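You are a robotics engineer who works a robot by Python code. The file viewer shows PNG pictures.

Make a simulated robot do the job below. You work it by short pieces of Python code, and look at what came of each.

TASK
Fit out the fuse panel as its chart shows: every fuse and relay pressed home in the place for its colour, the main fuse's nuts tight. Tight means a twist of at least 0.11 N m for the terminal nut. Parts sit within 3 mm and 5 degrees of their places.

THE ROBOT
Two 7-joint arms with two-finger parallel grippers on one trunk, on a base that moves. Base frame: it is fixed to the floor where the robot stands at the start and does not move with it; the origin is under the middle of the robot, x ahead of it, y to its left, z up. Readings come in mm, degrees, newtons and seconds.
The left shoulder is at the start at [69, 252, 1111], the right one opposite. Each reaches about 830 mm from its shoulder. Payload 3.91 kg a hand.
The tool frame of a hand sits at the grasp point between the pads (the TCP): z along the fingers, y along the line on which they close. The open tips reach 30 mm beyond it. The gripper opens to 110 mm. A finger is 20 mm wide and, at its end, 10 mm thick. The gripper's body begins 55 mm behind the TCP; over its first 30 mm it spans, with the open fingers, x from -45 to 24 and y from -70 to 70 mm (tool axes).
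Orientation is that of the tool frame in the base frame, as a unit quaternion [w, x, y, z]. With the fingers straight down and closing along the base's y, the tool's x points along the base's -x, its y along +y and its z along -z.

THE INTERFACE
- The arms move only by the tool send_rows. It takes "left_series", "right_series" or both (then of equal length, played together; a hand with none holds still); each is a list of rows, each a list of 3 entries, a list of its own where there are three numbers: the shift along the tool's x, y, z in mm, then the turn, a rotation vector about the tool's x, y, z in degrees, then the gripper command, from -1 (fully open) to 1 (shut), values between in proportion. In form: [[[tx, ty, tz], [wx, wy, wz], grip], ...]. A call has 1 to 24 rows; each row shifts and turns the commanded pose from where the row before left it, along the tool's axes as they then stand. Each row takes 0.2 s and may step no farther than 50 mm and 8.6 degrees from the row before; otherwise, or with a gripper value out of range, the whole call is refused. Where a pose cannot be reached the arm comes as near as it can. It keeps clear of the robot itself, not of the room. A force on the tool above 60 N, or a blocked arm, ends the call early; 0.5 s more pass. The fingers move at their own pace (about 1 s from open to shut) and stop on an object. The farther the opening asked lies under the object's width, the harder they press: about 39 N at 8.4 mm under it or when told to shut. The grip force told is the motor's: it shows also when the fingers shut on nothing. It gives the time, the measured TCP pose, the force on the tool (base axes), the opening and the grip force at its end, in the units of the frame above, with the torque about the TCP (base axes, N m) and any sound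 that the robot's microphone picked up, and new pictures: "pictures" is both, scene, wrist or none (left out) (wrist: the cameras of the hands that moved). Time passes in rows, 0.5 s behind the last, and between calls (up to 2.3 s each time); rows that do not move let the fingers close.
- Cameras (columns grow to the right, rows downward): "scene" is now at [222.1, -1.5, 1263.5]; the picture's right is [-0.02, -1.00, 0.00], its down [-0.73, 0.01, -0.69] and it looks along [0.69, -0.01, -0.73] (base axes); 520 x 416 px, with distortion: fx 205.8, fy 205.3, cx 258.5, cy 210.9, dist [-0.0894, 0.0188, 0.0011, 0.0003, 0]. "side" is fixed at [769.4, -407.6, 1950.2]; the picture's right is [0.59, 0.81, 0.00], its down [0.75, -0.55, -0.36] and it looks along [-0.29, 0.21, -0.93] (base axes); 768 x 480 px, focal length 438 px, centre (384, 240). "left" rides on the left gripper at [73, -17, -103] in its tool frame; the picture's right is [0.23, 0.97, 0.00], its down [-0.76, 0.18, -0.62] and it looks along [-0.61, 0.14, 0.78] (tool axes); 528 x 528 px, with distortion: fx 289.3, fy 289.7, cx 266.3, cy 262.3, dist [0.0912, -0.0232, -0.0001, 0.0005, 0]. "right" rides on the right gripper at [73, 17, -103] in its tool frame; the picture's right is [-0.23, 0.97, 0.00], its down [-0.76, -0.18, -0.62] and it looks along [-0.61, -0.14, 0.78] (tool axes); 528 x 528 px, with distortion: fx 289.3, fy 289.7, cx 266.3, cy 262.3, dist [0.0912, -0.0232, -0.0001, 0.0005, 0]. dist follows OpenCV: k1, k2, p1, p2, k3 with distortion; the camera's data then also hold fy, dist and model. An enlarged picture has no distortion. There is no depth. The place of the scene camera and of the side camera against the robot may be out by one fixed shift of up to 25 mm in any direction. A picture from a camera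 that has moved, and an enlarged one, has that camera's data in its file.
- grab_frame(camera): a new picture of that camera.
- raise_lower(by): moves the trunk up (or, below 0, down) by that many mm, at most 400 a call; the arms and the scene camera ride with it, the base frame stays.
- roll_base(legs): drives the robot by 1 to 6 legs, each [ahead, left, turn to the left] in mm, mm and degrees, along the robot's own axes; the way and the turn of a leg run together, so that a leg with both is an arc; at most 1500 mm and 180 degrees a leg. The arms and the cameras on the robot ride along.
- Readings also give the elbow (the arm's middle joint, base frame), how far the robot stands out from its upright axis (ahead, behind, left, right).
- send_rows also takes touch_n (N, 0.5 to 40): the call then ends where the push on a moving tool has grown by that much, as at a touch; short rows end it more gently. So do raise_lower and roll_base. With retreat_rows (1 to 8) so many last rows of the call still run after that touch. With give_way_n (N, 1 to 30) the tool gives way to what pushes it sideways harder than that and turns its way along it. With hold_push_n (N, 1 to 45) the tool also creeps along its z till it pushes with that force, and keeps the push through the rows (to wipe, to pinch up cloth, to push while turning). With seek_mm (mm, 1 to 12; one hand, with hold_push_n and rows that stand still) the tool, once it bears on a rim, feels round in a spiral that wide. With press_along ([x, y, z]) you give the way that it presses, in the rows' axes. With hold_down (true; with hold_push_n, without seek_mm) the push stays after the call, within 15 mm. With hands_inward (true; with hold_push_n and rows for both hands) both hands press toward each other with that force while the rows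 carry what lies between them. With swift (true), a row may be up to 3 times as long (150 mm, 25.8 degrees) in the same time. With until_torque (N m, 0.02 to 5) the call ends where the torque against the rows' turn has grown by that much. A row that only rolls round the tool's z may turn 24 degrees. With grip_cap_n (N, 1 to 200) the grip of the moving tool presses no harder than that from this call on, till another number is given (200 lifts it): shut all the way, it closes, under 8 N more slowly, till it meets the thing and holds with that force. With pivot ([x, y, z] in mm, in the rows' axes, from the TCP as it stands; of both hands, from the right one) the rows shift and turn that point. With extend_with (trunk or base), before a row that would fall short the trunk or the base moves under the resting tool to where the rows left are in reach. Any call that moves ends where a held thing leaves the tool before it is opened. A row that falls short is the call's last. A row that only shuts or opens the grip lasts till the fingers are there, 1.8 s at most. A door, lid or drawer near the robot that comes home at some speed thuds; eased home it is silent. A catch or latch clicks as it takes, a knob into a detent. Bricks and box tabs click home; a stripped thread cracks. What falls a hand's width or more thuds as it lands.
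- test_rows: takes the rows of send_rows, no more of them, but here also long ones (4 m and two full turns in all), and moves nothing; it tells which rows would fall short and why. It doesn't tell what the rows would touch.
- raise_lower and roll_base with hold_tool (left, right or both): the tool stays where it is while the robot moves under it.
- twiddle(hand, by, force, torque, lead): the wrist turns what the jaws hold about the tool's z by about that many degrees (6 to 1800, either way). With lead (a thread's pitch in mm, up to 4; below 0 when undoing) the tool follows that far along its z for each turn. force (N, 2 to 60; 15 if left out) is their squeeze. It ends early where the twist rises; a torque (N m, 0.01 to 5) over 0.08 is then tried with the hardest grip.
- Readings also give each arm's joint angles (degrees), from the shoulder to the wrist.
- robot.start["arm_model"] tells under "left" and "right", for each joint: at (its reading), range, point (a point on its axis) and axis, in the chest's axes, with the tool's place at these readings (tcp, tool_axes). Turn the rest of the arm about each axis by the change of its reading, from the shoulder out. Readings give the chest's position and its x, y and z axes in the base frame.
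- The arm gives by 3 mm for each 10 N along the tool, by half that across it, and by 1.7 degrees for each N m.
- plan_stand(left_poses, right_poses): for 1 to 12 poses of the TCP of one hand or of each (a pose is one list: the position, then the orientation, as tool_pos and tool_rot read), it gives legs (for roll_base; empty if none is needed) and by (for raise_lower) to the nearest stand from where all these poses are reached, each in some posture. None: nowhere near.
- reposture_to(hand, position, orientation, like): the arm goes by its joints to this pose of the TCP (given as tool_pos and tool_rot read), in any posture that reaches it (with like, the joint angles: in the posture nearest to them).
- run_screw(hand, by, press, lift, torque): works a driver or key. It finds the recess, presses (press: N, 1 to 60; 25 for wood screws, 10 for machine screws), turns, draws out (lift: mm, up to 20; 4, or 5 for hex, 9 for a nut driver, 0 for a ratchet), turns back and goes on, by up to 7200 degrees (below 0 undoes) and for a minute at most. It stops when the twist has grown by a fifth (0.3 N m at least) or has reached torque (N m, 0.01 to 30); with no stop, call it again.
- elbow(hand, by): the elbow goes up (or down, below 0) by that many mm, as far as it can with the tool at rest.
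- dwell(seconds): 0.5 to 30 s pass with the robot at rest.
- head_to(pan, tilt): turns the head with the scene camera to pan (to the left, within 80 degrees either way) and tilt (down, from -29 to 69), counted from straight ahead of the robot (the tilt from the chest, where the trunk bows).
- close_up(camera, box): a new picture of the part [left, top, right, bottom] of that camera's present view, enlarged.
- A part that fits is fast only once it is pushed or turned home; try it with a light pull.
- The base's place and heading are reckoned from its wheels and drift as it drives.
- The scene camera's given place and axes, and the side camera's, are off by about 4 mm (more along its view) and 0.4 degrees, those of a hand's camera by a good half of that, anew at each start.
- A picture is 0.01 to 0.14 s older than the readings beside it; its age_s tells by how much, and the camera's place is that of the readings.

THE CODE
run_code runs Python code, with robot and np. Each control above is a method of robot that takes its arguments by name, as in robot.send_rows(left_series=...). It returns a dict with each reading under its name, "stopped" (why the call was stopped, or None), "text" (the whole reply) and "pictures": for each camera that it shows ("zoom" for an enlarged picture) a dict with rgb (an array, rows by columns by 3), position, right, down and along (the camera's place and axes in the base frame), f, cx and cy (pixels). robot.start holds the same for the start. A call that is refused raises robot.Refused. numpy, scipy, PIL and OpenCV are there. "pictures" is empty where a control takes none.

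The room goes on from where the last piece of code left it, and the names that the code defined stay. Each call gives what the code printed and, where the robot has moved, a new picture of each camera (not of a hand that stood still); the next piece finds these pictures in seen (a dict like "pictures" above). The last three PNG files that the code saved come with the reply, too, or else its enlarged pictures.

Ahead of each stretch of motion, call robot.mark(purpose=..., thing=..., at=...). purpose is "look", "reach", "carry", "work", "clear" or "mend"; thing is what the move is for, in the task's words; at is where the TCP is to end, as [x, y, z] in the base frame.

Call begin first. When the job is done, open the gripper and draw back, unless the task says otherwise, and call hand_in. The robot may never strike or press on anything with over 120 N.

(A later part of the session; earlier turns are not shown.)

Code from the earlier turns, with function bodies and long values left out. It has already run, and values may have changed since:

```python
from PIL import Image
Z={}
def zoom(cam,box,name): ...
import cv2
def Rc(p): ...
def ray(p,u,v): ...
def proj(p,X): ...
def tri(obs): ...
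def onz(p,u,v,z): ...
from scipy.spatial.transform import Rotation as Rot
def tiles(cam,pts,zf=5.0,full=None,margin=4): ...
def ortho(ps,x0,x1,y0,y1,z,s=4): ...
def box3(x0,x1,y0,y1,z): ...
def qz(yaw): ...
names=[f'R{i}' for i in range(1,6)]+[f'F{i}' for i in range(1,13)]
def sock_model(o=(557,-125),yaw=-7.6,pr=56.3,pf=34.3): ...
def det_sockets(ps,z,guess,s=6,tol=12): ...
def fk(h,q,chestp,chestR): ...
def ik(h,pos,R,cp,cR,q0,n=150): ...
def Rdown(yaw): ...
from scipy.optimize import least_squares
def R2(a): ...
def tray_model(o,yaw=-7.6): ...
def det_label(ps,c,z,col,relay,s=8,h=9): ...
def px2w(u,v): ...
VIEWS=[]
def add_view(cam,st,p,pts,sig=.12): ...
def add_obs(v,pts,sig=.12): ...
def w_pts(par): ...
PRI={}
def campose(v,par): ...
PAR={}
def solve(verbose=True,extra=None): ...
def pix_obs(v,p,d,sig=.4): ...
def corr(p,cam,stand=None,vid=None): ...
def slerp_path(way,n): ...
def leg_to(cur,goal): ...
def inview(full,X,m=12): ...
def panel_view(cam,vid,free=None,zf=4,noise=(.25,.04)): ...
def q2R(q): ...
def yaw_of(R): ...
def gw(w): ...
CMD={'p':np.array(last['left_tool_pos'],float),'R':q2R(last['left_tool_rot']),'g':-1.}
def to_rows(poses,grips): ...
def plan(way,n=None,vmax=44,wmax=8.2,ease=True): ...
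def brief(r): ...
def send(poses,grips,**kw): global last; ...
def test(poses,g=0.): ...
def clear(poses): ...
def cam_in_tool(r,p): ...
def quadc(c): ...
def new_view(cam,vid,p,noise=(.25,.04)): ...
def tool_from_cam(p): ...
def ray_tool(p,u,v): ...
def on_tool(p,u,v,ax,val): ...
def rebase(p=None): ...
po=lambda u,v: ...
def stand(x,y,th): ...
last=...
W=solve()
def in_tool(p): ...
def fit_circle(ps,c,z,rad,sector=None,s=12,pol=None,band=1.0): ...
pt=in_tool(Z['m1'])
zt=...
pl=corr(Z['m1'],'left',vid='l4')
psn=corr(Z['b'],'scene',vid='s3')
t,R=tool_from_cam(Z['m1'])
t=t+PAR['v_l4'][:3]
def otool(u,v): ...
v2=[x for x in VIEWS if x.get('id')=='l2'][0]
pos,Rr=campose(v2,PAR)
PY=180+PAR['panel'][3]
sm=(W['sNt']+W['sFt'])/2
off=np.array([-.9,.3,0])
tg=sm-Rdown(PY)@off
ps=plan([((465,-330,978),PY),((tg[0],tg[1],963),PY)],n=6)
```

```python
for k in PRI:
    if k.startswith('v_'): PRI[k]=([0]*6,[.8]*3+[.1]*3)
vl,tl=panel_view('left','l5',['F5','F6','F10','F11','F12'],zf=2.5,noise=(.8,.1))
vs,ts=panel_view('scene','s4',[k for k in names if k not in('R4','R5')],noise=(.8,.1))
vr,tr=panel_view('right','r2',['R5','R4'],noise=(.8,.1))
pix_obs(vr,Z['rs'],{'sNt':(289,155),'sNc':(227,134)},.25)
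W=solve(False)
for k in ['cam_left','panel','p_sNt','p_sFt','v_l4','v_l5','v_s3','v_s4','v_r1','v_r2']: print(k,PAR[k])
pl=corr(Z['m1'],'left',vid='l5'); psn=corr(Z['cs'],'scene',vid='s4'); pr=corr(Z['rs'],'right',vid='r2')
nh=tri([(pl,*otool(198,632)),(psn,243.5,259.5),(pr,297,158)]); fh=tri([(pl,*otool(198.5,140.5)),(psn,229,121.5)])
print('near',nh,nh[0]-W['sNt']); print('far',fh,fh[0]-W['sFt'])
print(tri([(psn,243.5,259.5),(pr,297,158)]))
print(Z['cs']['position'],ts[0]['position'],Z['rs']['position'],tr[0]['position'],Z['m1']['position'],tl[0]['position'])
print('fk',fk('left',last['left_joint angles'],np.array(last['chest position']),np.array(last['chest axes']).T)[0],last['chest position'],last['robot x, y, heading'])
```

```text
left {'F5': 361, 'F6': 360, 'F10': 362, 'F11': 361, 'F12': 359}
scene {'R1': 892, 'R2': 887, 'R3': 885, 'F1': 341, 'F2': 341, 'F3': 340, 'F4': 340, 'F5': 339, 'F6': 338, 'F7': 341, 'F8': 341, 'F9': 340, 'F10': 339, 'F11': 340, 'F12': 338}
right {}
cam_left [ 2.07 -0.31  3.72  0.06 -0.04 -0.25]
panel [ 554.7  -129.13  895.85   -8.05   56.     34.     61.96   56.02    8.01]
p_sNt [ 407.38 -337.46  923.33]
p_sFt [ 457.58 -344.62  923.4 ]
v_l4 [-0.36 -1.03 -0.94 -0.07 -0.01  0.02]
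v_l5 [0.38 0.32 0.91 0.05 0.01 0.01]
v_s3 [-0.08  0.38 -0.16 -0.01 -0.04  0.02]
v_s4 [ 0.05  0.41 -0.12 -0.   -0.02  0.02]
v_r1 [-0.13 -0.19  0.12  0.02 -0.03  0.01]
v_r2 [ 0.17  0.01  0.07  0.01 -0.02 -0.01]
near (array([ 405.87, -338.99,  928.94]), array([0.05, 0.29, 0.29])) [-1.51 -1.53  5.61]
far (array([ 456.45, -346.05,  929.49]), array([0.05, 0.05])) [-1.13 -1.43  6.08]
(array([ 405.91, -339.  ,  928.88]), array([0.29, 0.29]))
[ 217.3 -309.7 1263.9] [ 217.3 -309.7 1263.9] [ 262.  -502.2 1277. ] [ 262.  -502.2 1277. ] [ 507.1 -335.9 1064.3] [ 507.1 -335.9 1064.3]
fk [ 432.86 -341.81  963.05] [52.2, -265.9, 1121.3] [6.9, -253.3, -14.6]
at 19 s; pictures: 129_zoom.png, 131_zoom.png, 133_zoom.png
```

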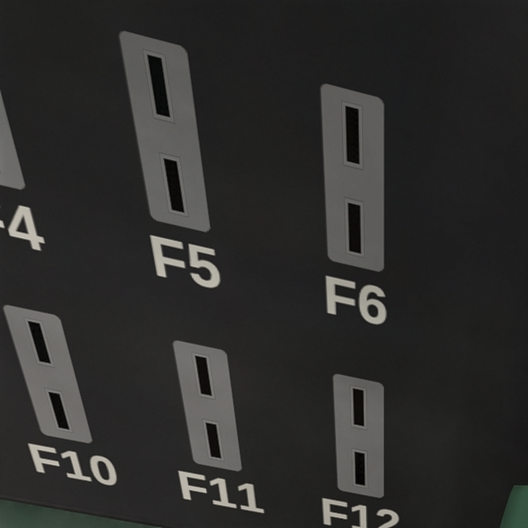

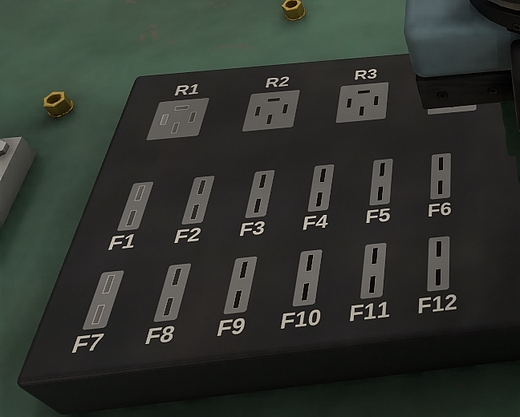

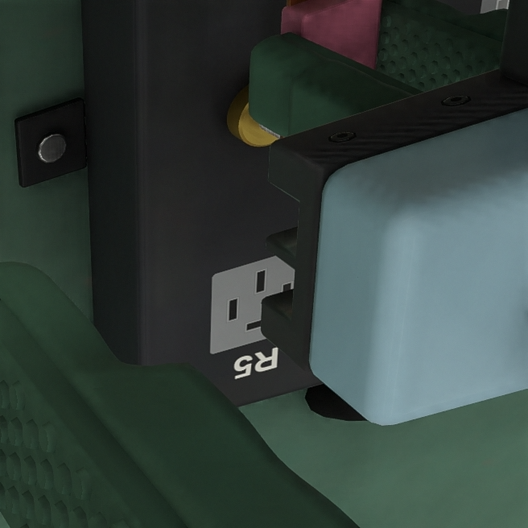

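```python
def rel(steps,grips=None,**kw):
    "steps: cumulative base-frame offsets from the commanded pose"
    p0,R0=CMD['p'].copy(),CMD['R'].copy()
    return send([(p0+np.array(s,float),R0) for s in steps],CMD['g'] if grips is None else grips,**kw)
r=rel([(1.3,1.5,-1),(1.3,1.5,-2.5),(1.3,1.5,-4.5),(1.3,1.5,-7),(1.3,1.5,-11),(1.3,1.5,-16),(1.3,1.5,-21),(1.3,1.5,-24),(1.3,1.5,-26),(1.3,1.5,-27.5)],touch_n=4)
zoom('left',[200,135,340,275],'m1'); zoom('scene',[225,225,277,280],'cs'); zoom('right',[430,60,518,148],'rs')
print(tool_from_cam(Z['m1'])[0])
```

```text
t 21.3 stopped stopped in row 10 (left hand): the force on the tool changed by as much as was asked; the commanded pose now lies on the row's line, as far along as the tool got | pos [ 433.8 -340.   939.1] cmd [ 433.8 -340.   939.1] yaw 172.0 z [-0.004, 0.002] F [-1.1, 0.0, 1.0] M [-0.01, 0.05, 0.0] w 17.6 gf 38.8
   >> left joints allow a turn about the tool's z of: [260.0, -80.0]
   >> stopped in row 10 (left hand): the force on the tool changed by as much as was asked; the commanded pose now lies on the row's line, as far along as the tool got
[ 432.67 -339.72  939.08]
at 21 s; pictures: scene, left, side, m1.png, cs.png, rs.png
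```

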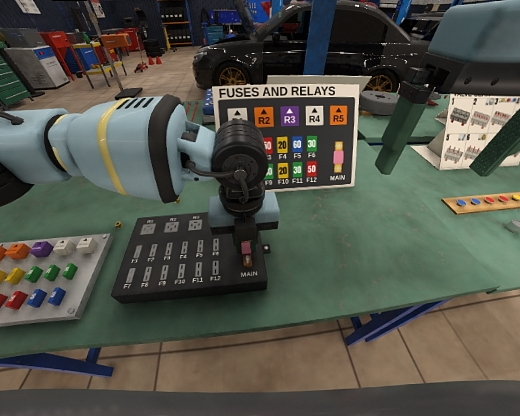

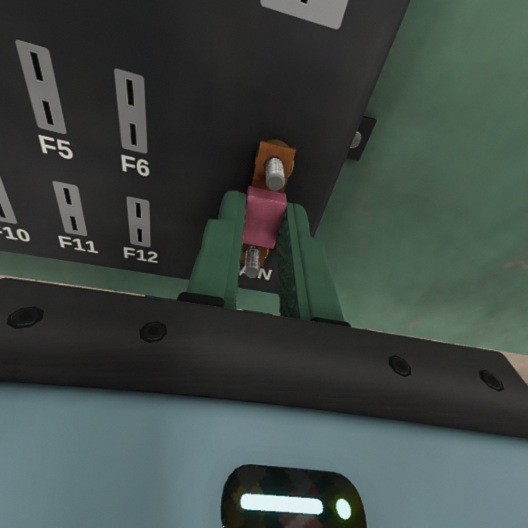

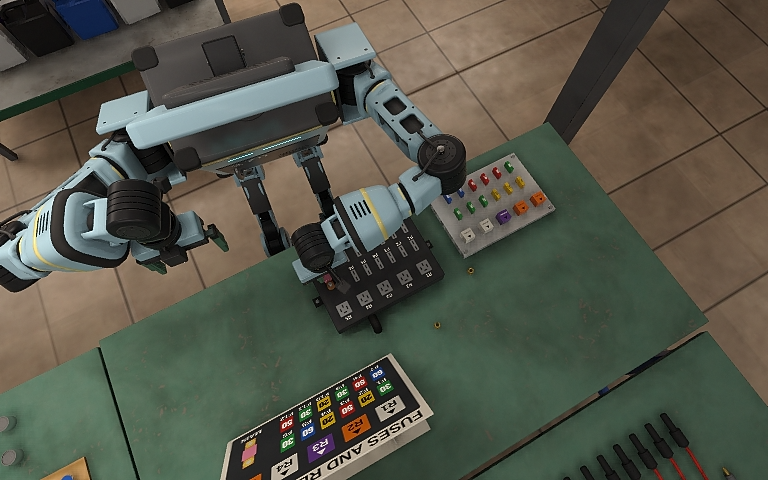

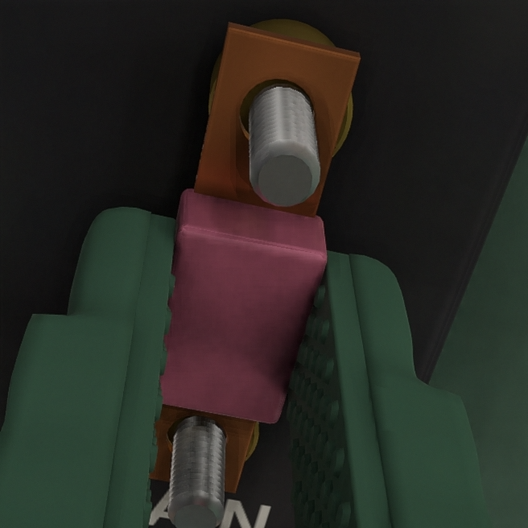

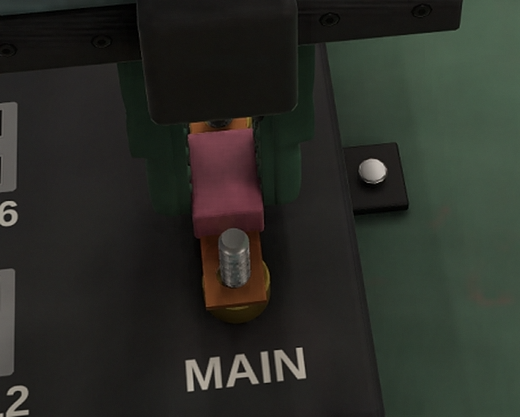

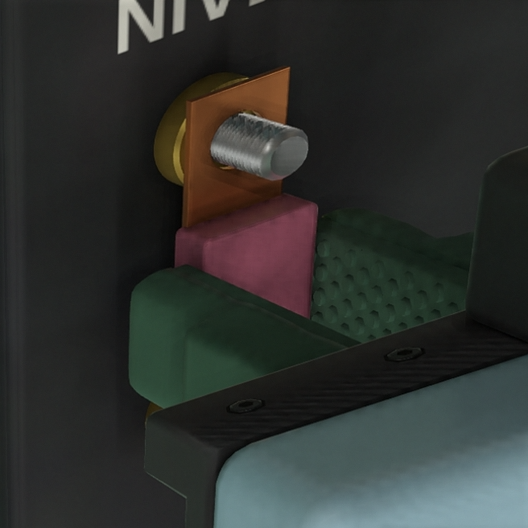

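```python
zoom('side',[425,317,449,333],'nA_s'); zoom('side',[459,263,483,279],'nB_s')
zoom('scene',[165,190,191,211],'nA_c'); zoom('scene',[105,214,131,235],'nB_c')
ims=[cv2.resize(Z[k]['rgb'],None,fx=1,fy=1) for k in ['nA_s','nB_s','nA_c','nB_c']]
for k in ['nA_s','nB_s','nA_c','nB_c']: print(k,Z[k]['f'],Z[k]['rgb'].shape)
def crop(k,c,h=80,f=3):
    im=Z[k]['rgb']; x,y=int(c[0]),int(c[1]); return cv2.resize(im[y-h:y+h,x-h:x+h],None,fx=f,fy=f,interpolation=cv2.INTER_CUBIC)
Image.fromarray(np.vstack([np.hstack([crop('nA_s',(384,240)),crop('nB_s',(384,240))]),np.hstack([crop('nA_c',(260,208)),crop('nB_c',(260,208))])])).save('a.png')
```

```text
nA_s 7013.4 (480, 768, 3)
nB_s 7013.4 (480, 768, 3)
nA_c 2889.4 (417, 520, 3)
nB_c 2889.4 (417, 520, 3)
at 21 s; pictures: nA_c.png, nB_c.png, a.png
```

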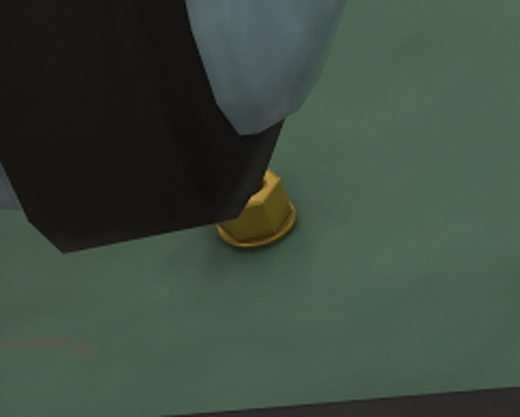

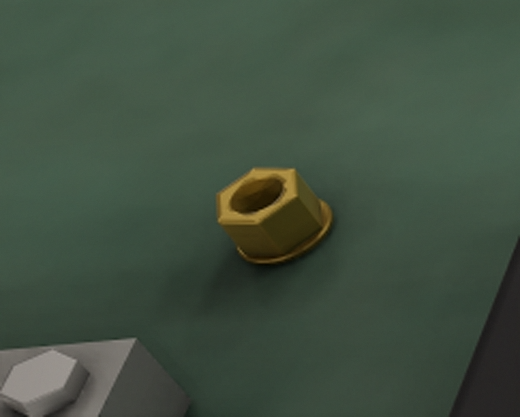

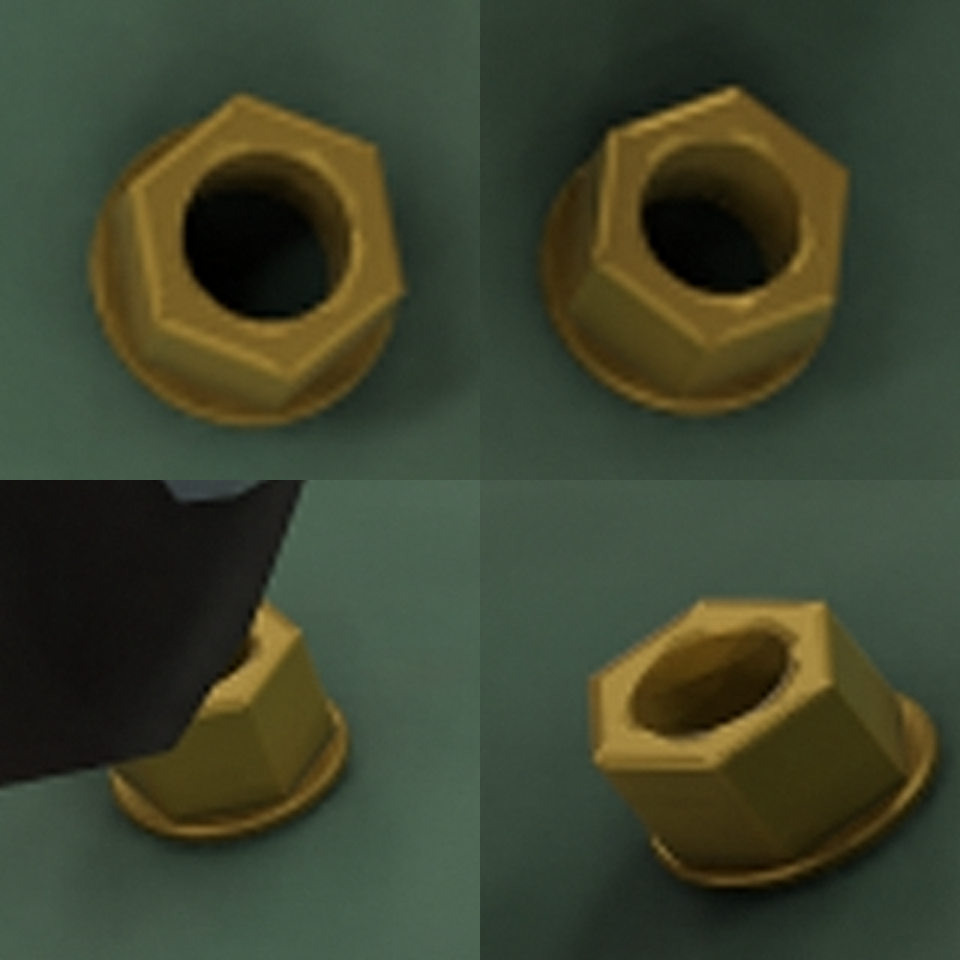

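```python
sA=corr(Z['nA_s'],'side',0,'side0'); sB=corr(Z['nB_s'],'side',0,'side0'); cA=corr(Z['nA_c'],'scene',vid='s4'); cB=corr(Z['nB_c'],'scene',vid='s4')
ua=lambda u,v:(304+u/3,160+v/3); ub=lambda u,v:(304+(u-480)/3,160+v/3); va=lambda u,v:(180+u/3,128+(v-480)/3); vb=lambda u,v:(180+(u-480)/3,128+(v-480)/3)
nB,e=tri([(sB,*ub(722,218)),(cB,*vb(712,684))]); print('B top',nB,e)
zt=nB[2]
hA=np.array([onz(sA,*ua(*u),zt) for u in [(243,94),(378,149),(404,291),(292,378),(157,323),(131,183)]])
hB=np.array([onz(sB,*ub(*u),zt) for u in [(737,87),(849,172),(832,303),(708,351),(596,266),(612,134)]])
for h in (hA,hB):
    c=h.mean(0); d=h-c; a=np.degrees(np.arctan2(d[:,1],d[:,0])); print(c,np.linalg.norm(d,axis=1),a%60)
# height of the hex: a vertical edge in the scene picture
top=onz(cB,*vb(722,769),zt); o,d=ray(cB,*vb(787,864)); s=np.linalg.lstsq(np.c_[d,[0,0,1.]],top-o,rcond=None)[0]; print('hex height',s[1])
top=onz(cB,*vb(835,684),zt); o,d=ray(cB,*vb(903,778)); s=np.linalg.lstsq(np.c_[d,[0,0,1.]],top-o,rcond=None)[0]; print('hex height',s[1])
for u in [(700,874),(800,872),(880,830),(935,760)]:
    print([round(float(np.linalg.norm(onz(cB,*vb(*u),z)[:2]-nB[:2])),1) for z in (zt-11,zt-12,zt-13,zt-14)])
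print([np.linalg.norm(onz(sA,*ua(*u),zt-13)[:2]-hA.mean(0)[:2]) for u in [(90,268),(245,427),(135,378)]])
```

```text
B top [627.42 -28.43 861.6 ] [0.02 0.02]
[ 685.07 -185.95  861.6 ] [7.36 7.39 7.43 7.31 7.36 7.42] [30.92 30.81 31.39 30.95 30.72 32.02]
[627.46 -28.42 861.6 ] [7.52 7.48 7.29 7.52 7.46 7.35] [13.48 14.09 13.19 13.65 14.4  13.24]
hex height 8.71914295806489
hex height 8.82872961601871
[6.9, 6.7, 6.8, 7.1]
[6.4, 5.3, 4.3, 3.4]
[6.5, 5.4, 4.3, 3.3]
[7.4, 7.0, 6.9, 6.9]
[np.float64(7.734307672693624), np.float64(7.558923673477661), np.float64(7.532700925329629)]
at 21 s; pictures: none, as the robot has not moved
```

```python
def best_pose(p=None):
    p=p or robot.grab_frame(camera='left')['pictures']['left']
    t,R=tool_from_cam(p); f=fk('left',last['left_joint angles'],np.array(last['chest position']),np.array(last['chest axes']).T)[0]
    return (t+np.array(last['left_tool_pos'])+f)/3,R,np.array([t,last['left_tool_pos'],f])
t,R,al=best_pose(); print(al); CMD.update(p=t,R=Rdown(PY))
nA=hA.mean(0); nB=hB.mean(0)
robot.mark(purpose='clear',thing='main fuse',at=[t[0],t[1],965])
p0=CMD['p'].copy()
r=send([(p0+[0,0,-.7],CMD['R']),(p0+[0,0,-.7],CMD['R'])],[1.,gw(28)])
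robot.mark(purpose='reach',thing='terminal nut',at=[nA[0],nA[1],886])
ps=plan([((p0[0]+1,p0[1]+1,962),PY),((520,-290,978),166),((650,-208,950),155),((nA[0],nA[1],908),151)]); print(len(ps))
r=send(ps,gw(28))
print(best_pose()[2])
zoom('left',[215,130,325,240],'m1'); zoom('scene',[225,225,277,280],'cs'); zoom('right',[430,60,518,148],'rs')
```

```text
[[ 432.67 -339.72  939.08]
 [ 433.8  -340.    939.1 ]
 [ 434.67 -339.46  938.86]]
t 22.0 stopped None | pos [ 436.7 -340.2  937.4] cmd [ 433.71 -339.73  938.31] yaw 172.1 z [0.004, -0.002] F [0.1, 0.3, -0.5] M [0.04, -0.02, 0.01] w 27.5 gf 0.0
   >> left joints allow a turn about the tool's z of: [260.0, -80.0]
10
t 24.5 stopped None | pos [ 686.7 -185.9  907. ] cmd [ 685.07 -185.95  908.  ] yaw 151.0 z [-0.001, -0.002] F [-0.6, 0.0, 0.2] M [0.03, 0.0, 0.01] w 27.5 gf 0.1
   >> left joints allow a turn about the tool's z of: [190.0, -150.0]
[[ 685.97 -186.73  906.93]
 [ 686.7  -185.9   907.  ]
 [ 685.93 -186.29  907.76]]
at 24 s; pictures: scene, left, side, m1.png, cs.png, rs.png
```

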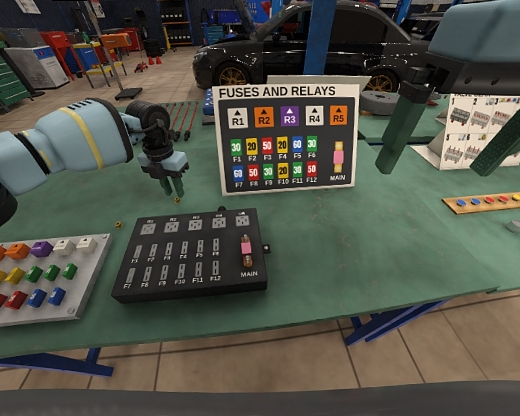

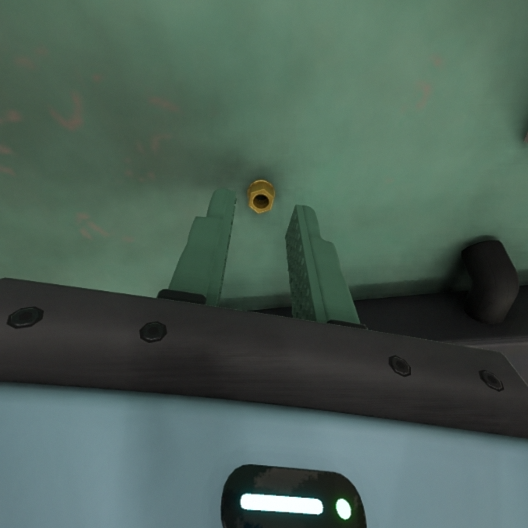

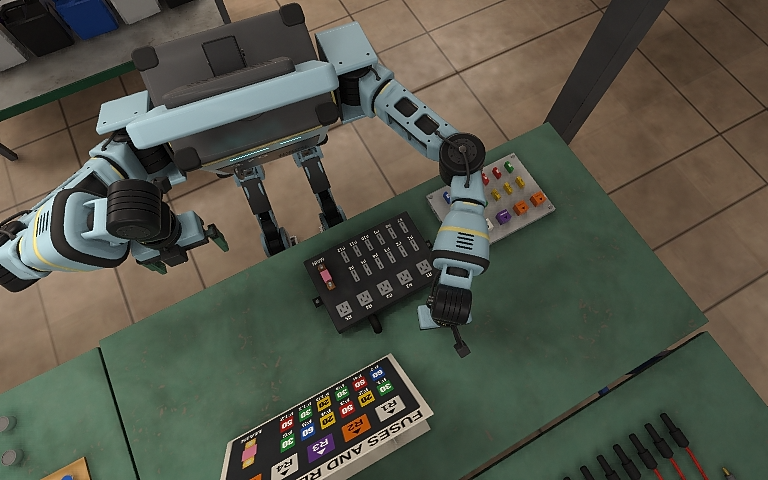

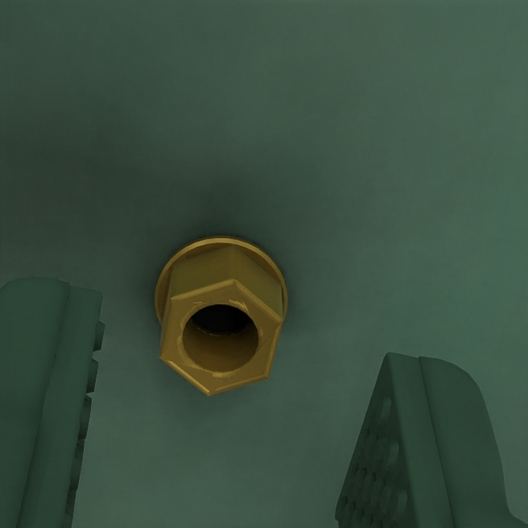

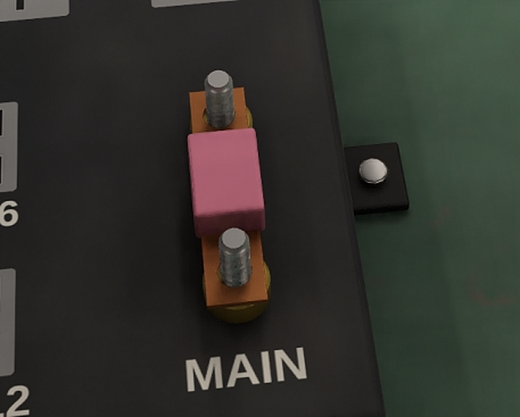

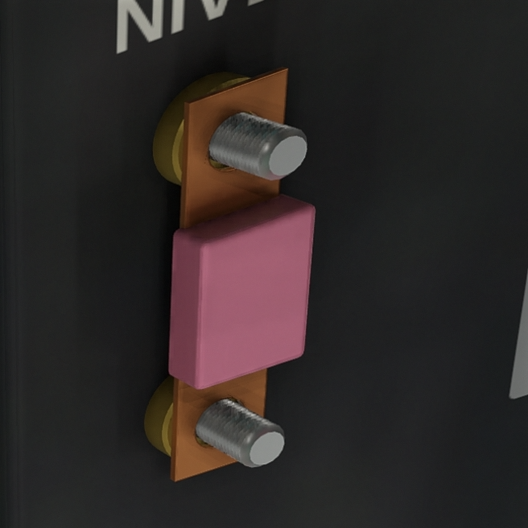

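```python
psn=corr(Z['cs'],'scene',vid='s4'); pr=corr(Z['rs'],'right',vid='r1')
for nm,a,b in [('tab near R',(207,305),(287,69)),('tab near R2',(268,302),(189,101)),('body top near L',(194,209),(314,206)),('body top near R',(262,206),(203,250)),('body top far L',(189,133),(303,356)),('body top far R',(254,130),(198,386)),('studN',(234,238),(288,156)),('studF',(218,79),(267,448))]:
    print(nm,*tri([(psn,*a),(pr,*b)]))
pt=in_tool(Z['m1'])
hx=[(235,278),(283,317),(269,378),(210,396),(160,358),(171,298)]
for z in (-44,-46,-48):
    h=np.array([onz(pt,*u,z) for u in hx]); c=h.mean(0); d=h-c; print(z,c,np.linalg.norm(d,axis=1).mean(),(np.degrees(np.arctan2(d[:,1],d[:,0]))+30)%60-30)
zoom('scene',[165,185,191,206],'b')
Image.fromarray(ortho([pt],-15,15,-15,15,-46,20)).save('a.png')
```

```text
tab near R [ 400.23 -328.09  905.52] [0.17 0.17]
tab near R2 [ 397.56 -343.69  904.87] [0.04 0.04]
body top near L [ 421.72 -330.13  916.42] [0.95 0.95]
body top near R [ 420.28 -347.86  914.28] [0.09 0.09]
body top far L [ 447.36 -333.69  915.65] [0.11 0.11]
body top far R [ 444.25 -351.39  915.02] [0.02 0.02]
studN [ 407.22 -337.47  923.59] [0.03 0.03]
studF [ 457.73 -344.51  923.43] [0.04 0.04]
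-44 [  0.6    0.72 -44.  ] 7.423058873088261 [0.71 3.64 0.29 2.19 2.13 1.28]
-46 [ -0.39   0.53 -46.  ] 7.526372871326292 [0.71 3.64 0.29 2.19 2.13 1.28]
-48 [ -1.38   0.33 -48.  ] 7.62968686956433 [0.71 3.64 0.29 2.19 2.13 1.28]
at 24 s; pictures: b.png, a.png
```

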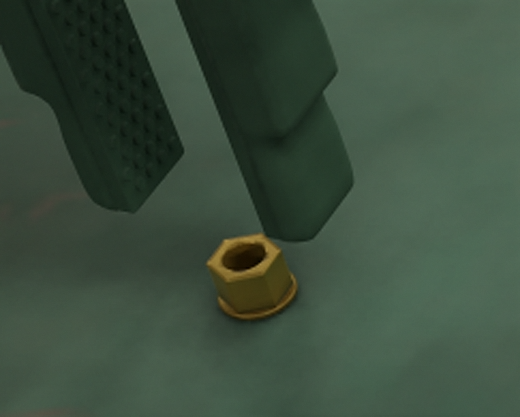

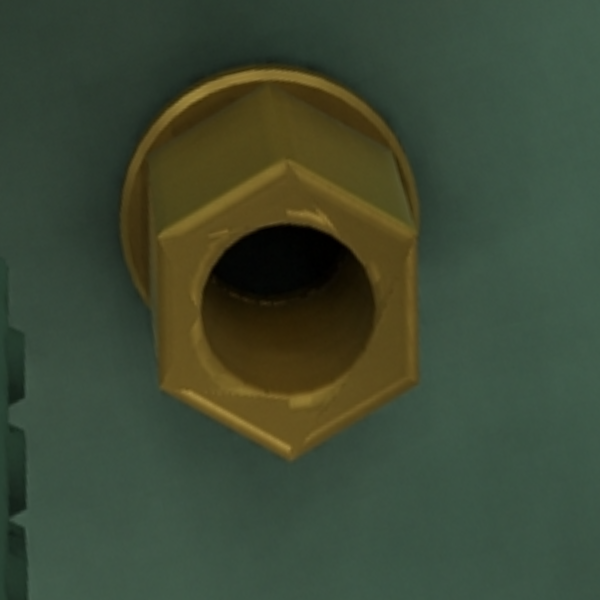

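```python
t,R,al=best_pose(); CMD.update(p=t,R=Rdown(151))
def tied(R=None): return (CMD['R'] if R is None else R)@np.diag([1,-1,-1.])
tg=t+tied()@[-.2,.55,-22.3]; print(tg)
ps=plan([((tg[0],tg[1],tg[2]+10),152.3),(tg,152.5)],n=4)
r=send(ps+[ps[-1]],[gw(26),gw(24),gw(22),gw(22),1.],touch_n=8)
print(best_pose()[2])
zoom('left',[222,160,310,248],'m1')
```

```text
[ 686.29 -185.73  884.93]
t 26.4 stopped None | pos [ 687.3 -184.   885.8] cmd [ 686.29 -185.73  884.93] yaw 152.2 z [-0.0, -0.002] F [1.4, -0.8, -0.5] M [0.0, 0.02, 0.0] w 11.9 gf 39.0
   >> left joints allow a turn about the tool's z of: [190.0, -150.0]
[[ 685.4  -184.75  884.39]
 [ 687.3  -184.    885.8 ]
 [ 687.18 -184.05  885.76]]
at 26 s; pictures: scene, left, side, m1.png
```

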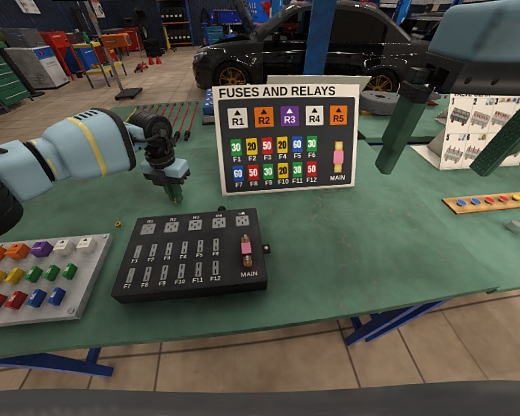

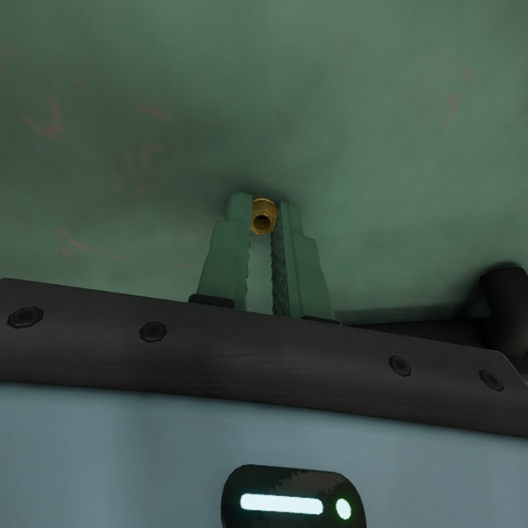

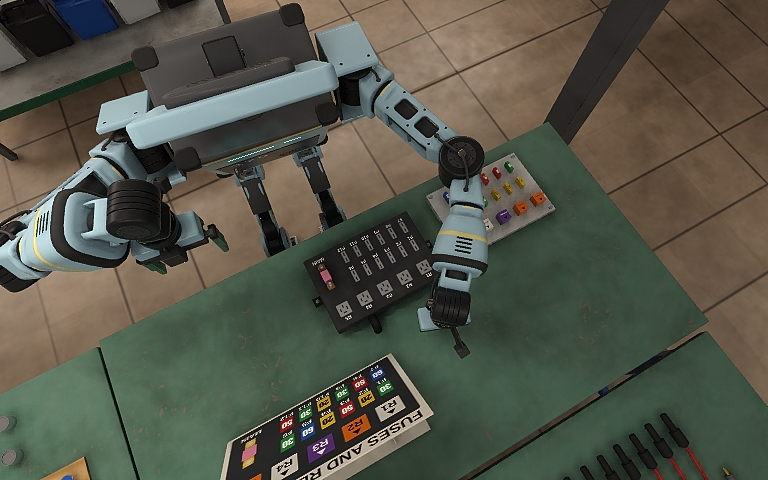

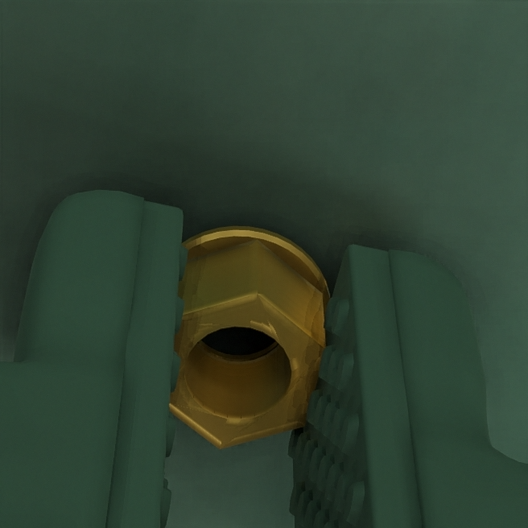

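```python
pt=in_tool(Z['m1']); a=onz(pt,258,292,-23.5); b=onz(pt,221,448,-23.5); print(a,b,(a+b)/2,np.linalg.norm(a-b))
noff=(a+b)/2
t,R,al=best_pose(); CMD.update(p=t,R=Rdown(152.4))
sF=np.array([457.65,-344.55,923.45]); sN=np.array([407.3,-337.45,923.45])
tg=sF-tied(Rdown(PY))@[noff[0],noff[1],0]
robot.mark(purpose='carry',thing='terminal nut',at=[tg[0],tg[1],954])
ps=plan([((t[0]-2,t[1]-1,915),152.5),((630,-222,962),158),((500,-315,980),169),((tg[0],tg[1],962),PY)]); print(len(ps))
r=send(ps,1.)
print(best_pose()[2])
zoom('left',[222,160,310,248],'m1'); zoom('scene',[228,222,268,262],'cs'); zoom('right',[440,100,500,160],'rs')
```

```text
[  7.32   0.08 -23.5 ] [ -7.71  -0.14 -23.5 ] [ -0.19  -0.03 -23.5 ] 15.029797207417158
10
t 28.9 stopped None | pos [ 458.9 -345.4  961.6] cmd [ 457.85 -344.55  962.  ] yaw 172.1 z [0.004, -0.004] F [-0.6, -0.8, -0.4] M [0.02, 0.02, 0.0] w 11.9 gf 39.0
   >> left joints allow a turn about the tool's z of: [260.0, -110.0]
[[ 457.92 -344.9   961.44]
 [ 458.9  -345.4   961.6 ]
 [ 459.54 -345.58  961.47]]
at 29 s; pictures: scene, left, side, m1.png, cs.png, rs.png
```

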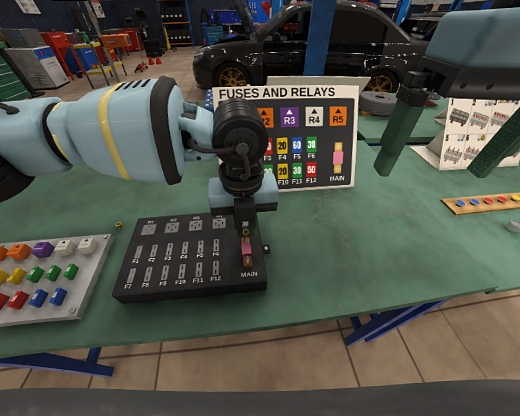

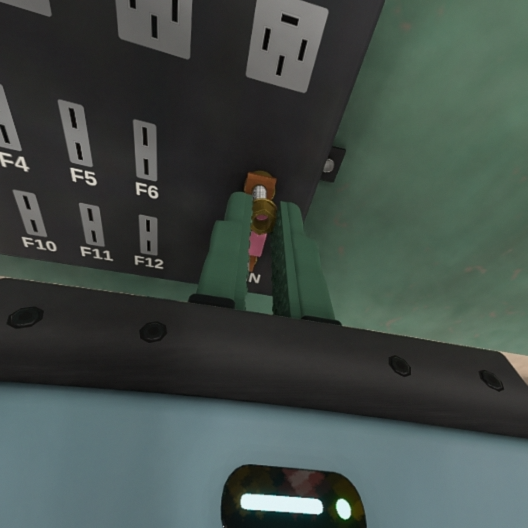

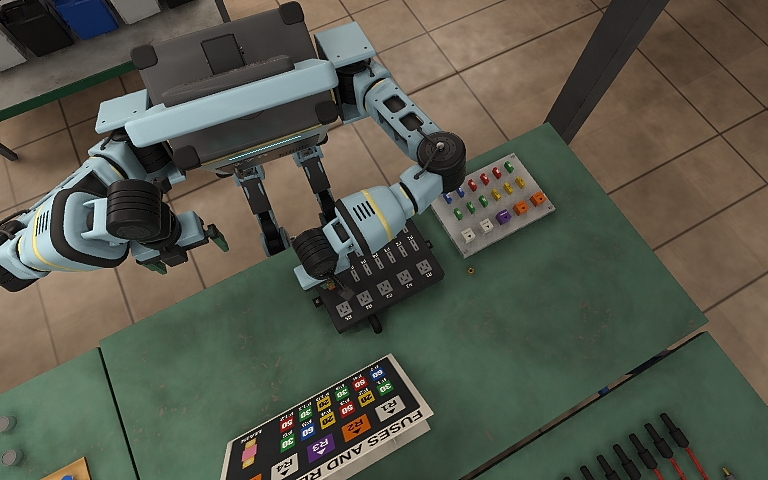

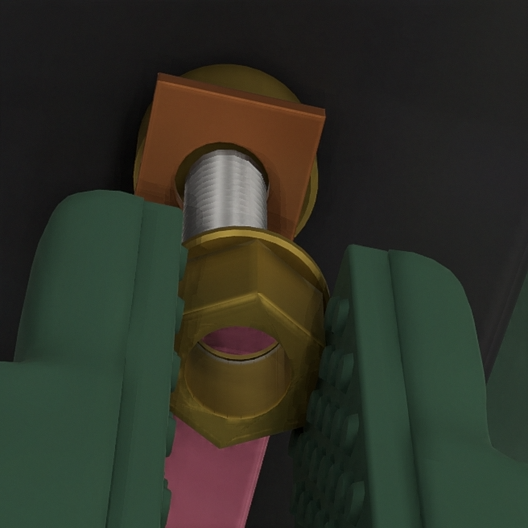

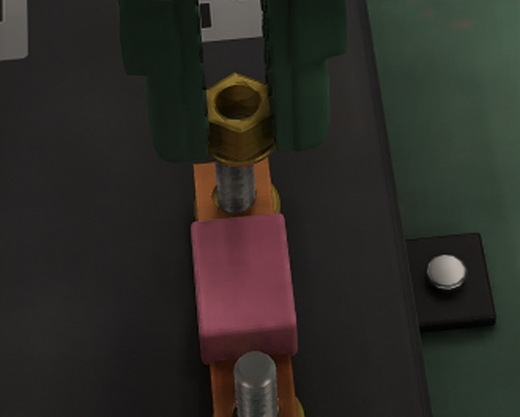

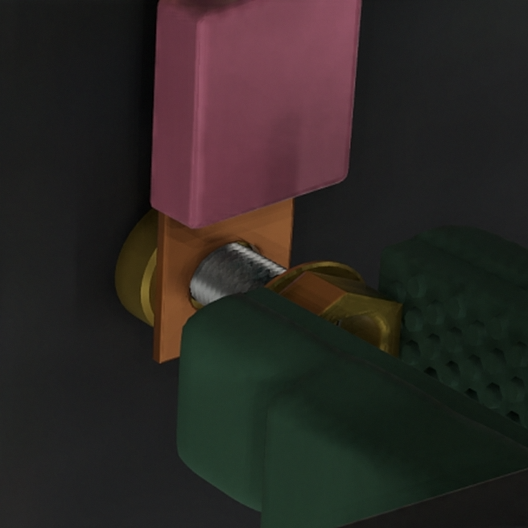

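```python
def pnp(cam,keys,zf=2.5,verbose=True,tray=False):
    "returns a function that puts a picture of this camera (same moment) into the fitted world"
    full=robot.grab_frame(camera=cam)['pictures'][cam]; cf=corr(full,cam)
    ks=[k for k in keys if inview(cf,W[k],20)[0]]; z=W['R1'][2]
    pts=np.array([W[k]+[a,b,0] for k in ks for a in(-17,17) for b in (-17,17)])
    ts=[corr(p,cam) for p in tiles(cam,pts,zf,full)]
    d=det_sockets(ts,z,{k:W[k][:2] for k in ks},tol=5); ks=list(d)
    o=ts[0]['position']; D=np.array([d[k][0]-o for k in ks]); D/=np.linalg.norm(D,axis=1)[:,None]; X=np.array([W[k] for k in ks])
    def res(x,m):
        Dd=D[m]@Rot.from_rotvec(np.radians(x[3:])).as_matrix().T; c=X[m]-o-x[:3]
        return np.r_[((c-Dd*(c*Dd).sum(1)[:,None])/.06).ravel(),x[:3]/1.0,x[3:]/.12]
    m=np.ones(len(ks),bool); f=least_squares(res,np.zeros(6),args=(m,),loss='cauchy',f_scale=2)
    e=np.linalg.norm(f.fun[:-6].reshape(-1,3),axis=1)*.06
    if verbose: print(cam,'pnp',f.x,dict(zip(ks,e.round(2).tolist())))
    dR=Rot.from_rotvec(np.radians(f.x[3:])).as_matrix()
    def fix(p):
        q=corr(p,cam); q.update(position=q['position']+f.x[:3],right=dR@q['right'],down=dR@q['down'],along=dR@q['along']); return q
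    fix.x=f.x; fix.n=int((e<.3).sum()); return fix
fl_=pnp('left',['R5','F4','F5','F6','F10','F11','F12']); fs_=pnp('scene',[k for k in names if k not in('R4','R5')],4)
ul=proj(pt,[noff])[0]
X,e=tri([(fl_(Z['m1']),*ul),(fs_(Z['cs']),238,101)]); print(X,e,X-sF)
print('near stud by scene',onz(fs_(Z['cs']),255.5,365,923.45)-sN)
def tool_true(fix,p):
    q=fix(p); qt=in_tool(p); Rt=np.linalg.inv(Rc(q))@Rc(qt); return q['position']-Rt@qt['position'],Rt   # origin, tied axes
t,Rt=tool_true(fl_,Z['m1']); print(t,Rt[:,2],t+Rt@noff-sF)
```

```text
left pnp [ 0.13 -0.83  0.13 -0.03  0.14  0.05] {'R5': 0.04, 'F5': 0.04, 'F6': 0.04, 'F10': 0.03, 'F11': 0.05, 'F12': 0.02}
scene pnp [-0.14  0.52 -0.12 -0.02 -0.04  0.01] {'R1': 0.04, 'R2': 0.04, 'R3': 0.08, 'F1': 0.07, 'F2': 0.1, 'F3': 0.06, 'F4': 0.06, 'F5': 0.08, 'F6': 0.11, 'F7': 0.04, 'F8': 0.02, 'F9': 0.05, 'F10': 0.01, 'F11': 0.07, 'F12': 0.08}
[ 457.47 -346.06  938.  ] [0.1 0.1] [-0.18 -1.51 14.55]
near stud by scene [-0.19 -0.17  0.  ]
[ 457.8  -345.84  961.76] [-0.  0.  1.] [-0.01 -1.4  14.81]
at 29 s; pictures: 167_zoom.png, 168_zoom.png, 170_zoom.png
```

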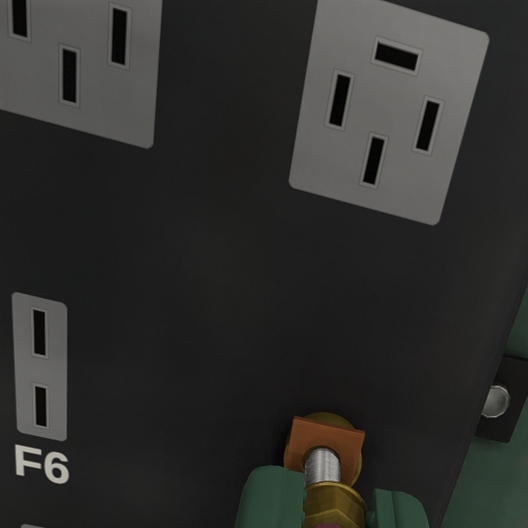

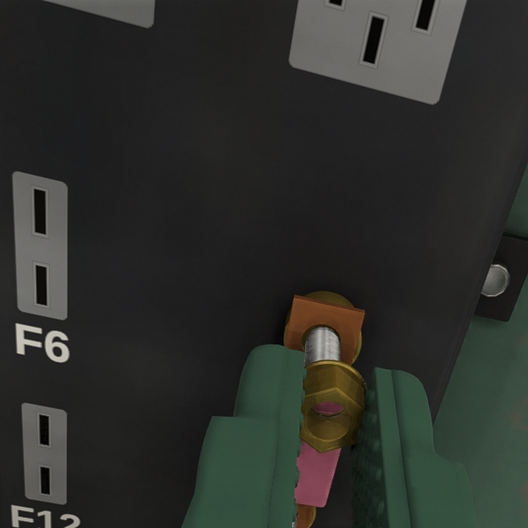

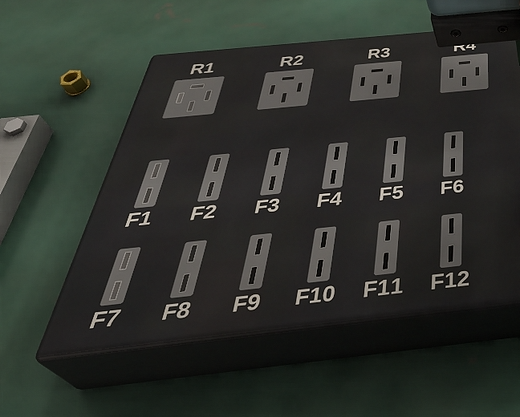

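```python
CMD.update(p=t.copy())
r=rel([(0,1.35,-1),(0,1.35,-2.5),(0,1.35,-4),(0,1.35,-5.5),(0,1.35,-7),(0,1.35,-8.5),(0,1.35,-10),(0,1.35,-11.5),(0,1.35,-13),(0,1.35,-14.5)],touch_n=3)
def where(keys=['R5','F4','F5','F6','F10','F11','F12'],box=[222,160,310,248]):
    global fl_
    p=zoom('left',box,'m1'); fl_=pnp('left',keys); t,Rt=tool_true(fl_,p); print('true tcp',t,'tilt',Rt[:2,2].round(4).tolist(),'yaw %.2f'%(np.degrees(np.arctan2(Rt[1,0],Rt[0,0]))+180)); return t,Rt
t,Rt=where(); print(t+Rt@noff-sF)
zoom('scene',[228,222,268,262],'cs'); zoom('right',[440,100,500,160],'rs')
```

```text
t 31.2 stopped None | pos [ 458.4 -343.8  946.8] cmd [ 457.8  -344.49  947.26] yaw 172.1 z [0.004, -0.004] F [0.3, 0.2, -0.3] M [-0.02, -0.02, 0.02] w 11.9 gf 38.9
   >> left joints allow a turn about the tool's z of: [260.0, -110.0]
left pnp [0.81 0.2  0.79 0.03 0.14 0.1 ] {'R5': 0.04, 'F5': 0.04, 'F6': 0.07, 'F11': 0.01, 'F12': 0.03}
true tcp [ 457.86 -344.77  947.31] tilt [-0.0002, 0.0049] yaw 172.20
[ 0.02 -0.34  0.36]
at 31 s; pictures: scene, left, side, m1.png, cs.png, rs.png
```

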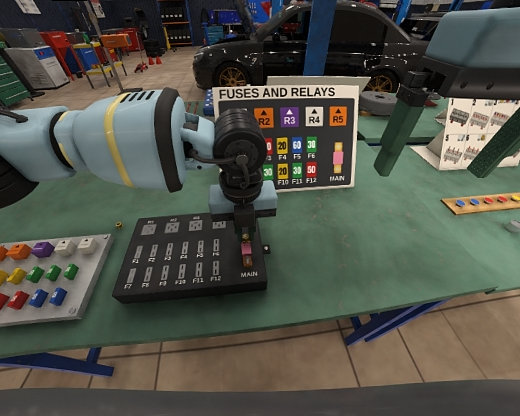

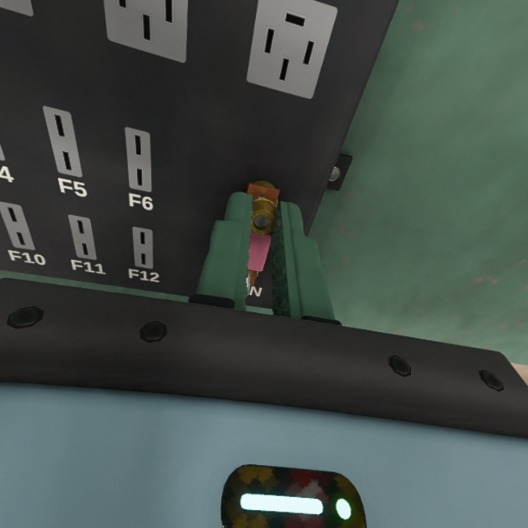

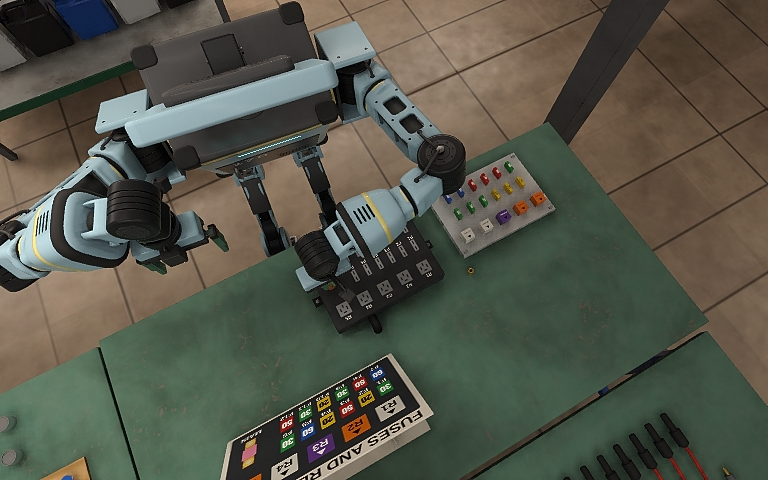

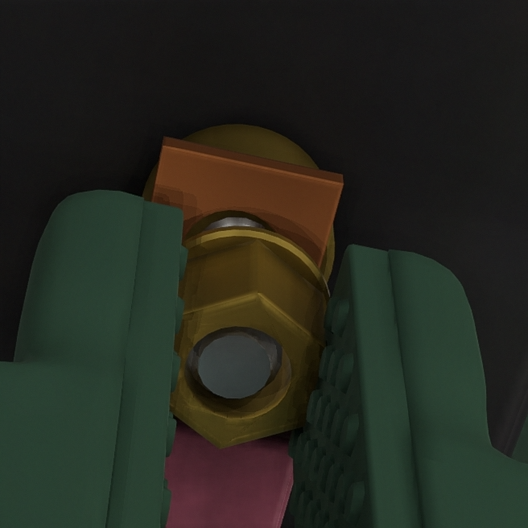

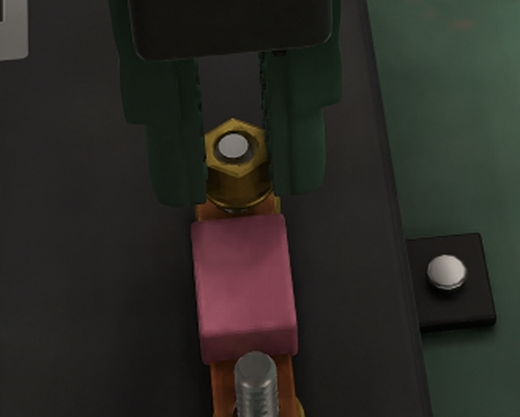

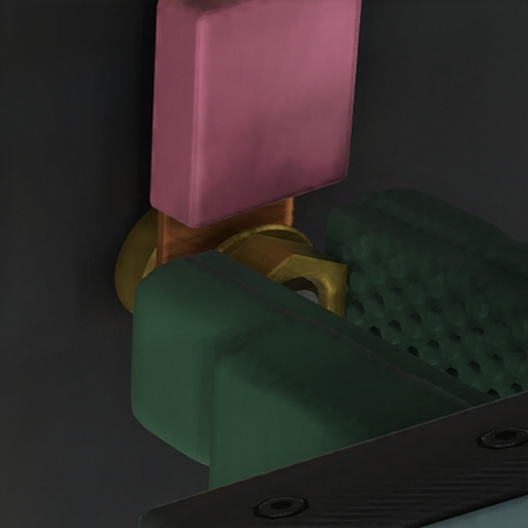

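```python
CMD.update(p=t.copy())
r=rel([(0,.2,-1.5*i) for i in range(1,8)],touch_n=3)
t,Rt=where(); print(t+Rt@noff-sF)
zoom('scene',[228,222,268,262],'cs'); zoom('right',[440,100,500,160],'rs')
```

```text
t 32.4 stopped stopped in row 3 (left hand): the force on the tool changed by as much as was asked; the commanded pose now lies on the row's line, as far along as the tool got | pos [ 458.5 -342.6  944.4] cmd [ 458.5 -342.6  944.4] yaw 172.1 z [0.004, -0.004] F [0.7, 0.2, 0.1] M [0.02, -0.04, 0.02] w 11.9 gf 38.6
   >> left joints allow a turn about the tool's z of: [260.0, -80.0]
   >> stopped in row 3 (left hand): the force on the tool changed by as much as was asked; the commanded pose now lies on the row's line, as far along as the tool got
left pnp [ 1.06 -0.16  0.61  0.    0.16  0.12] {'R5': 0.03, 'F5': 0.05, 'F6': 0.04, 'F11': 0.03, 'F12': 0.04}
true tcp [ 458.21 -344.51  945.14] tilt [-0.0012, 0.0031] yaw 172.17
[ 0.39 -0.03 -1.81]
at 32 s; pictures: scene, side, m1.png, cs.png, rs.png
```

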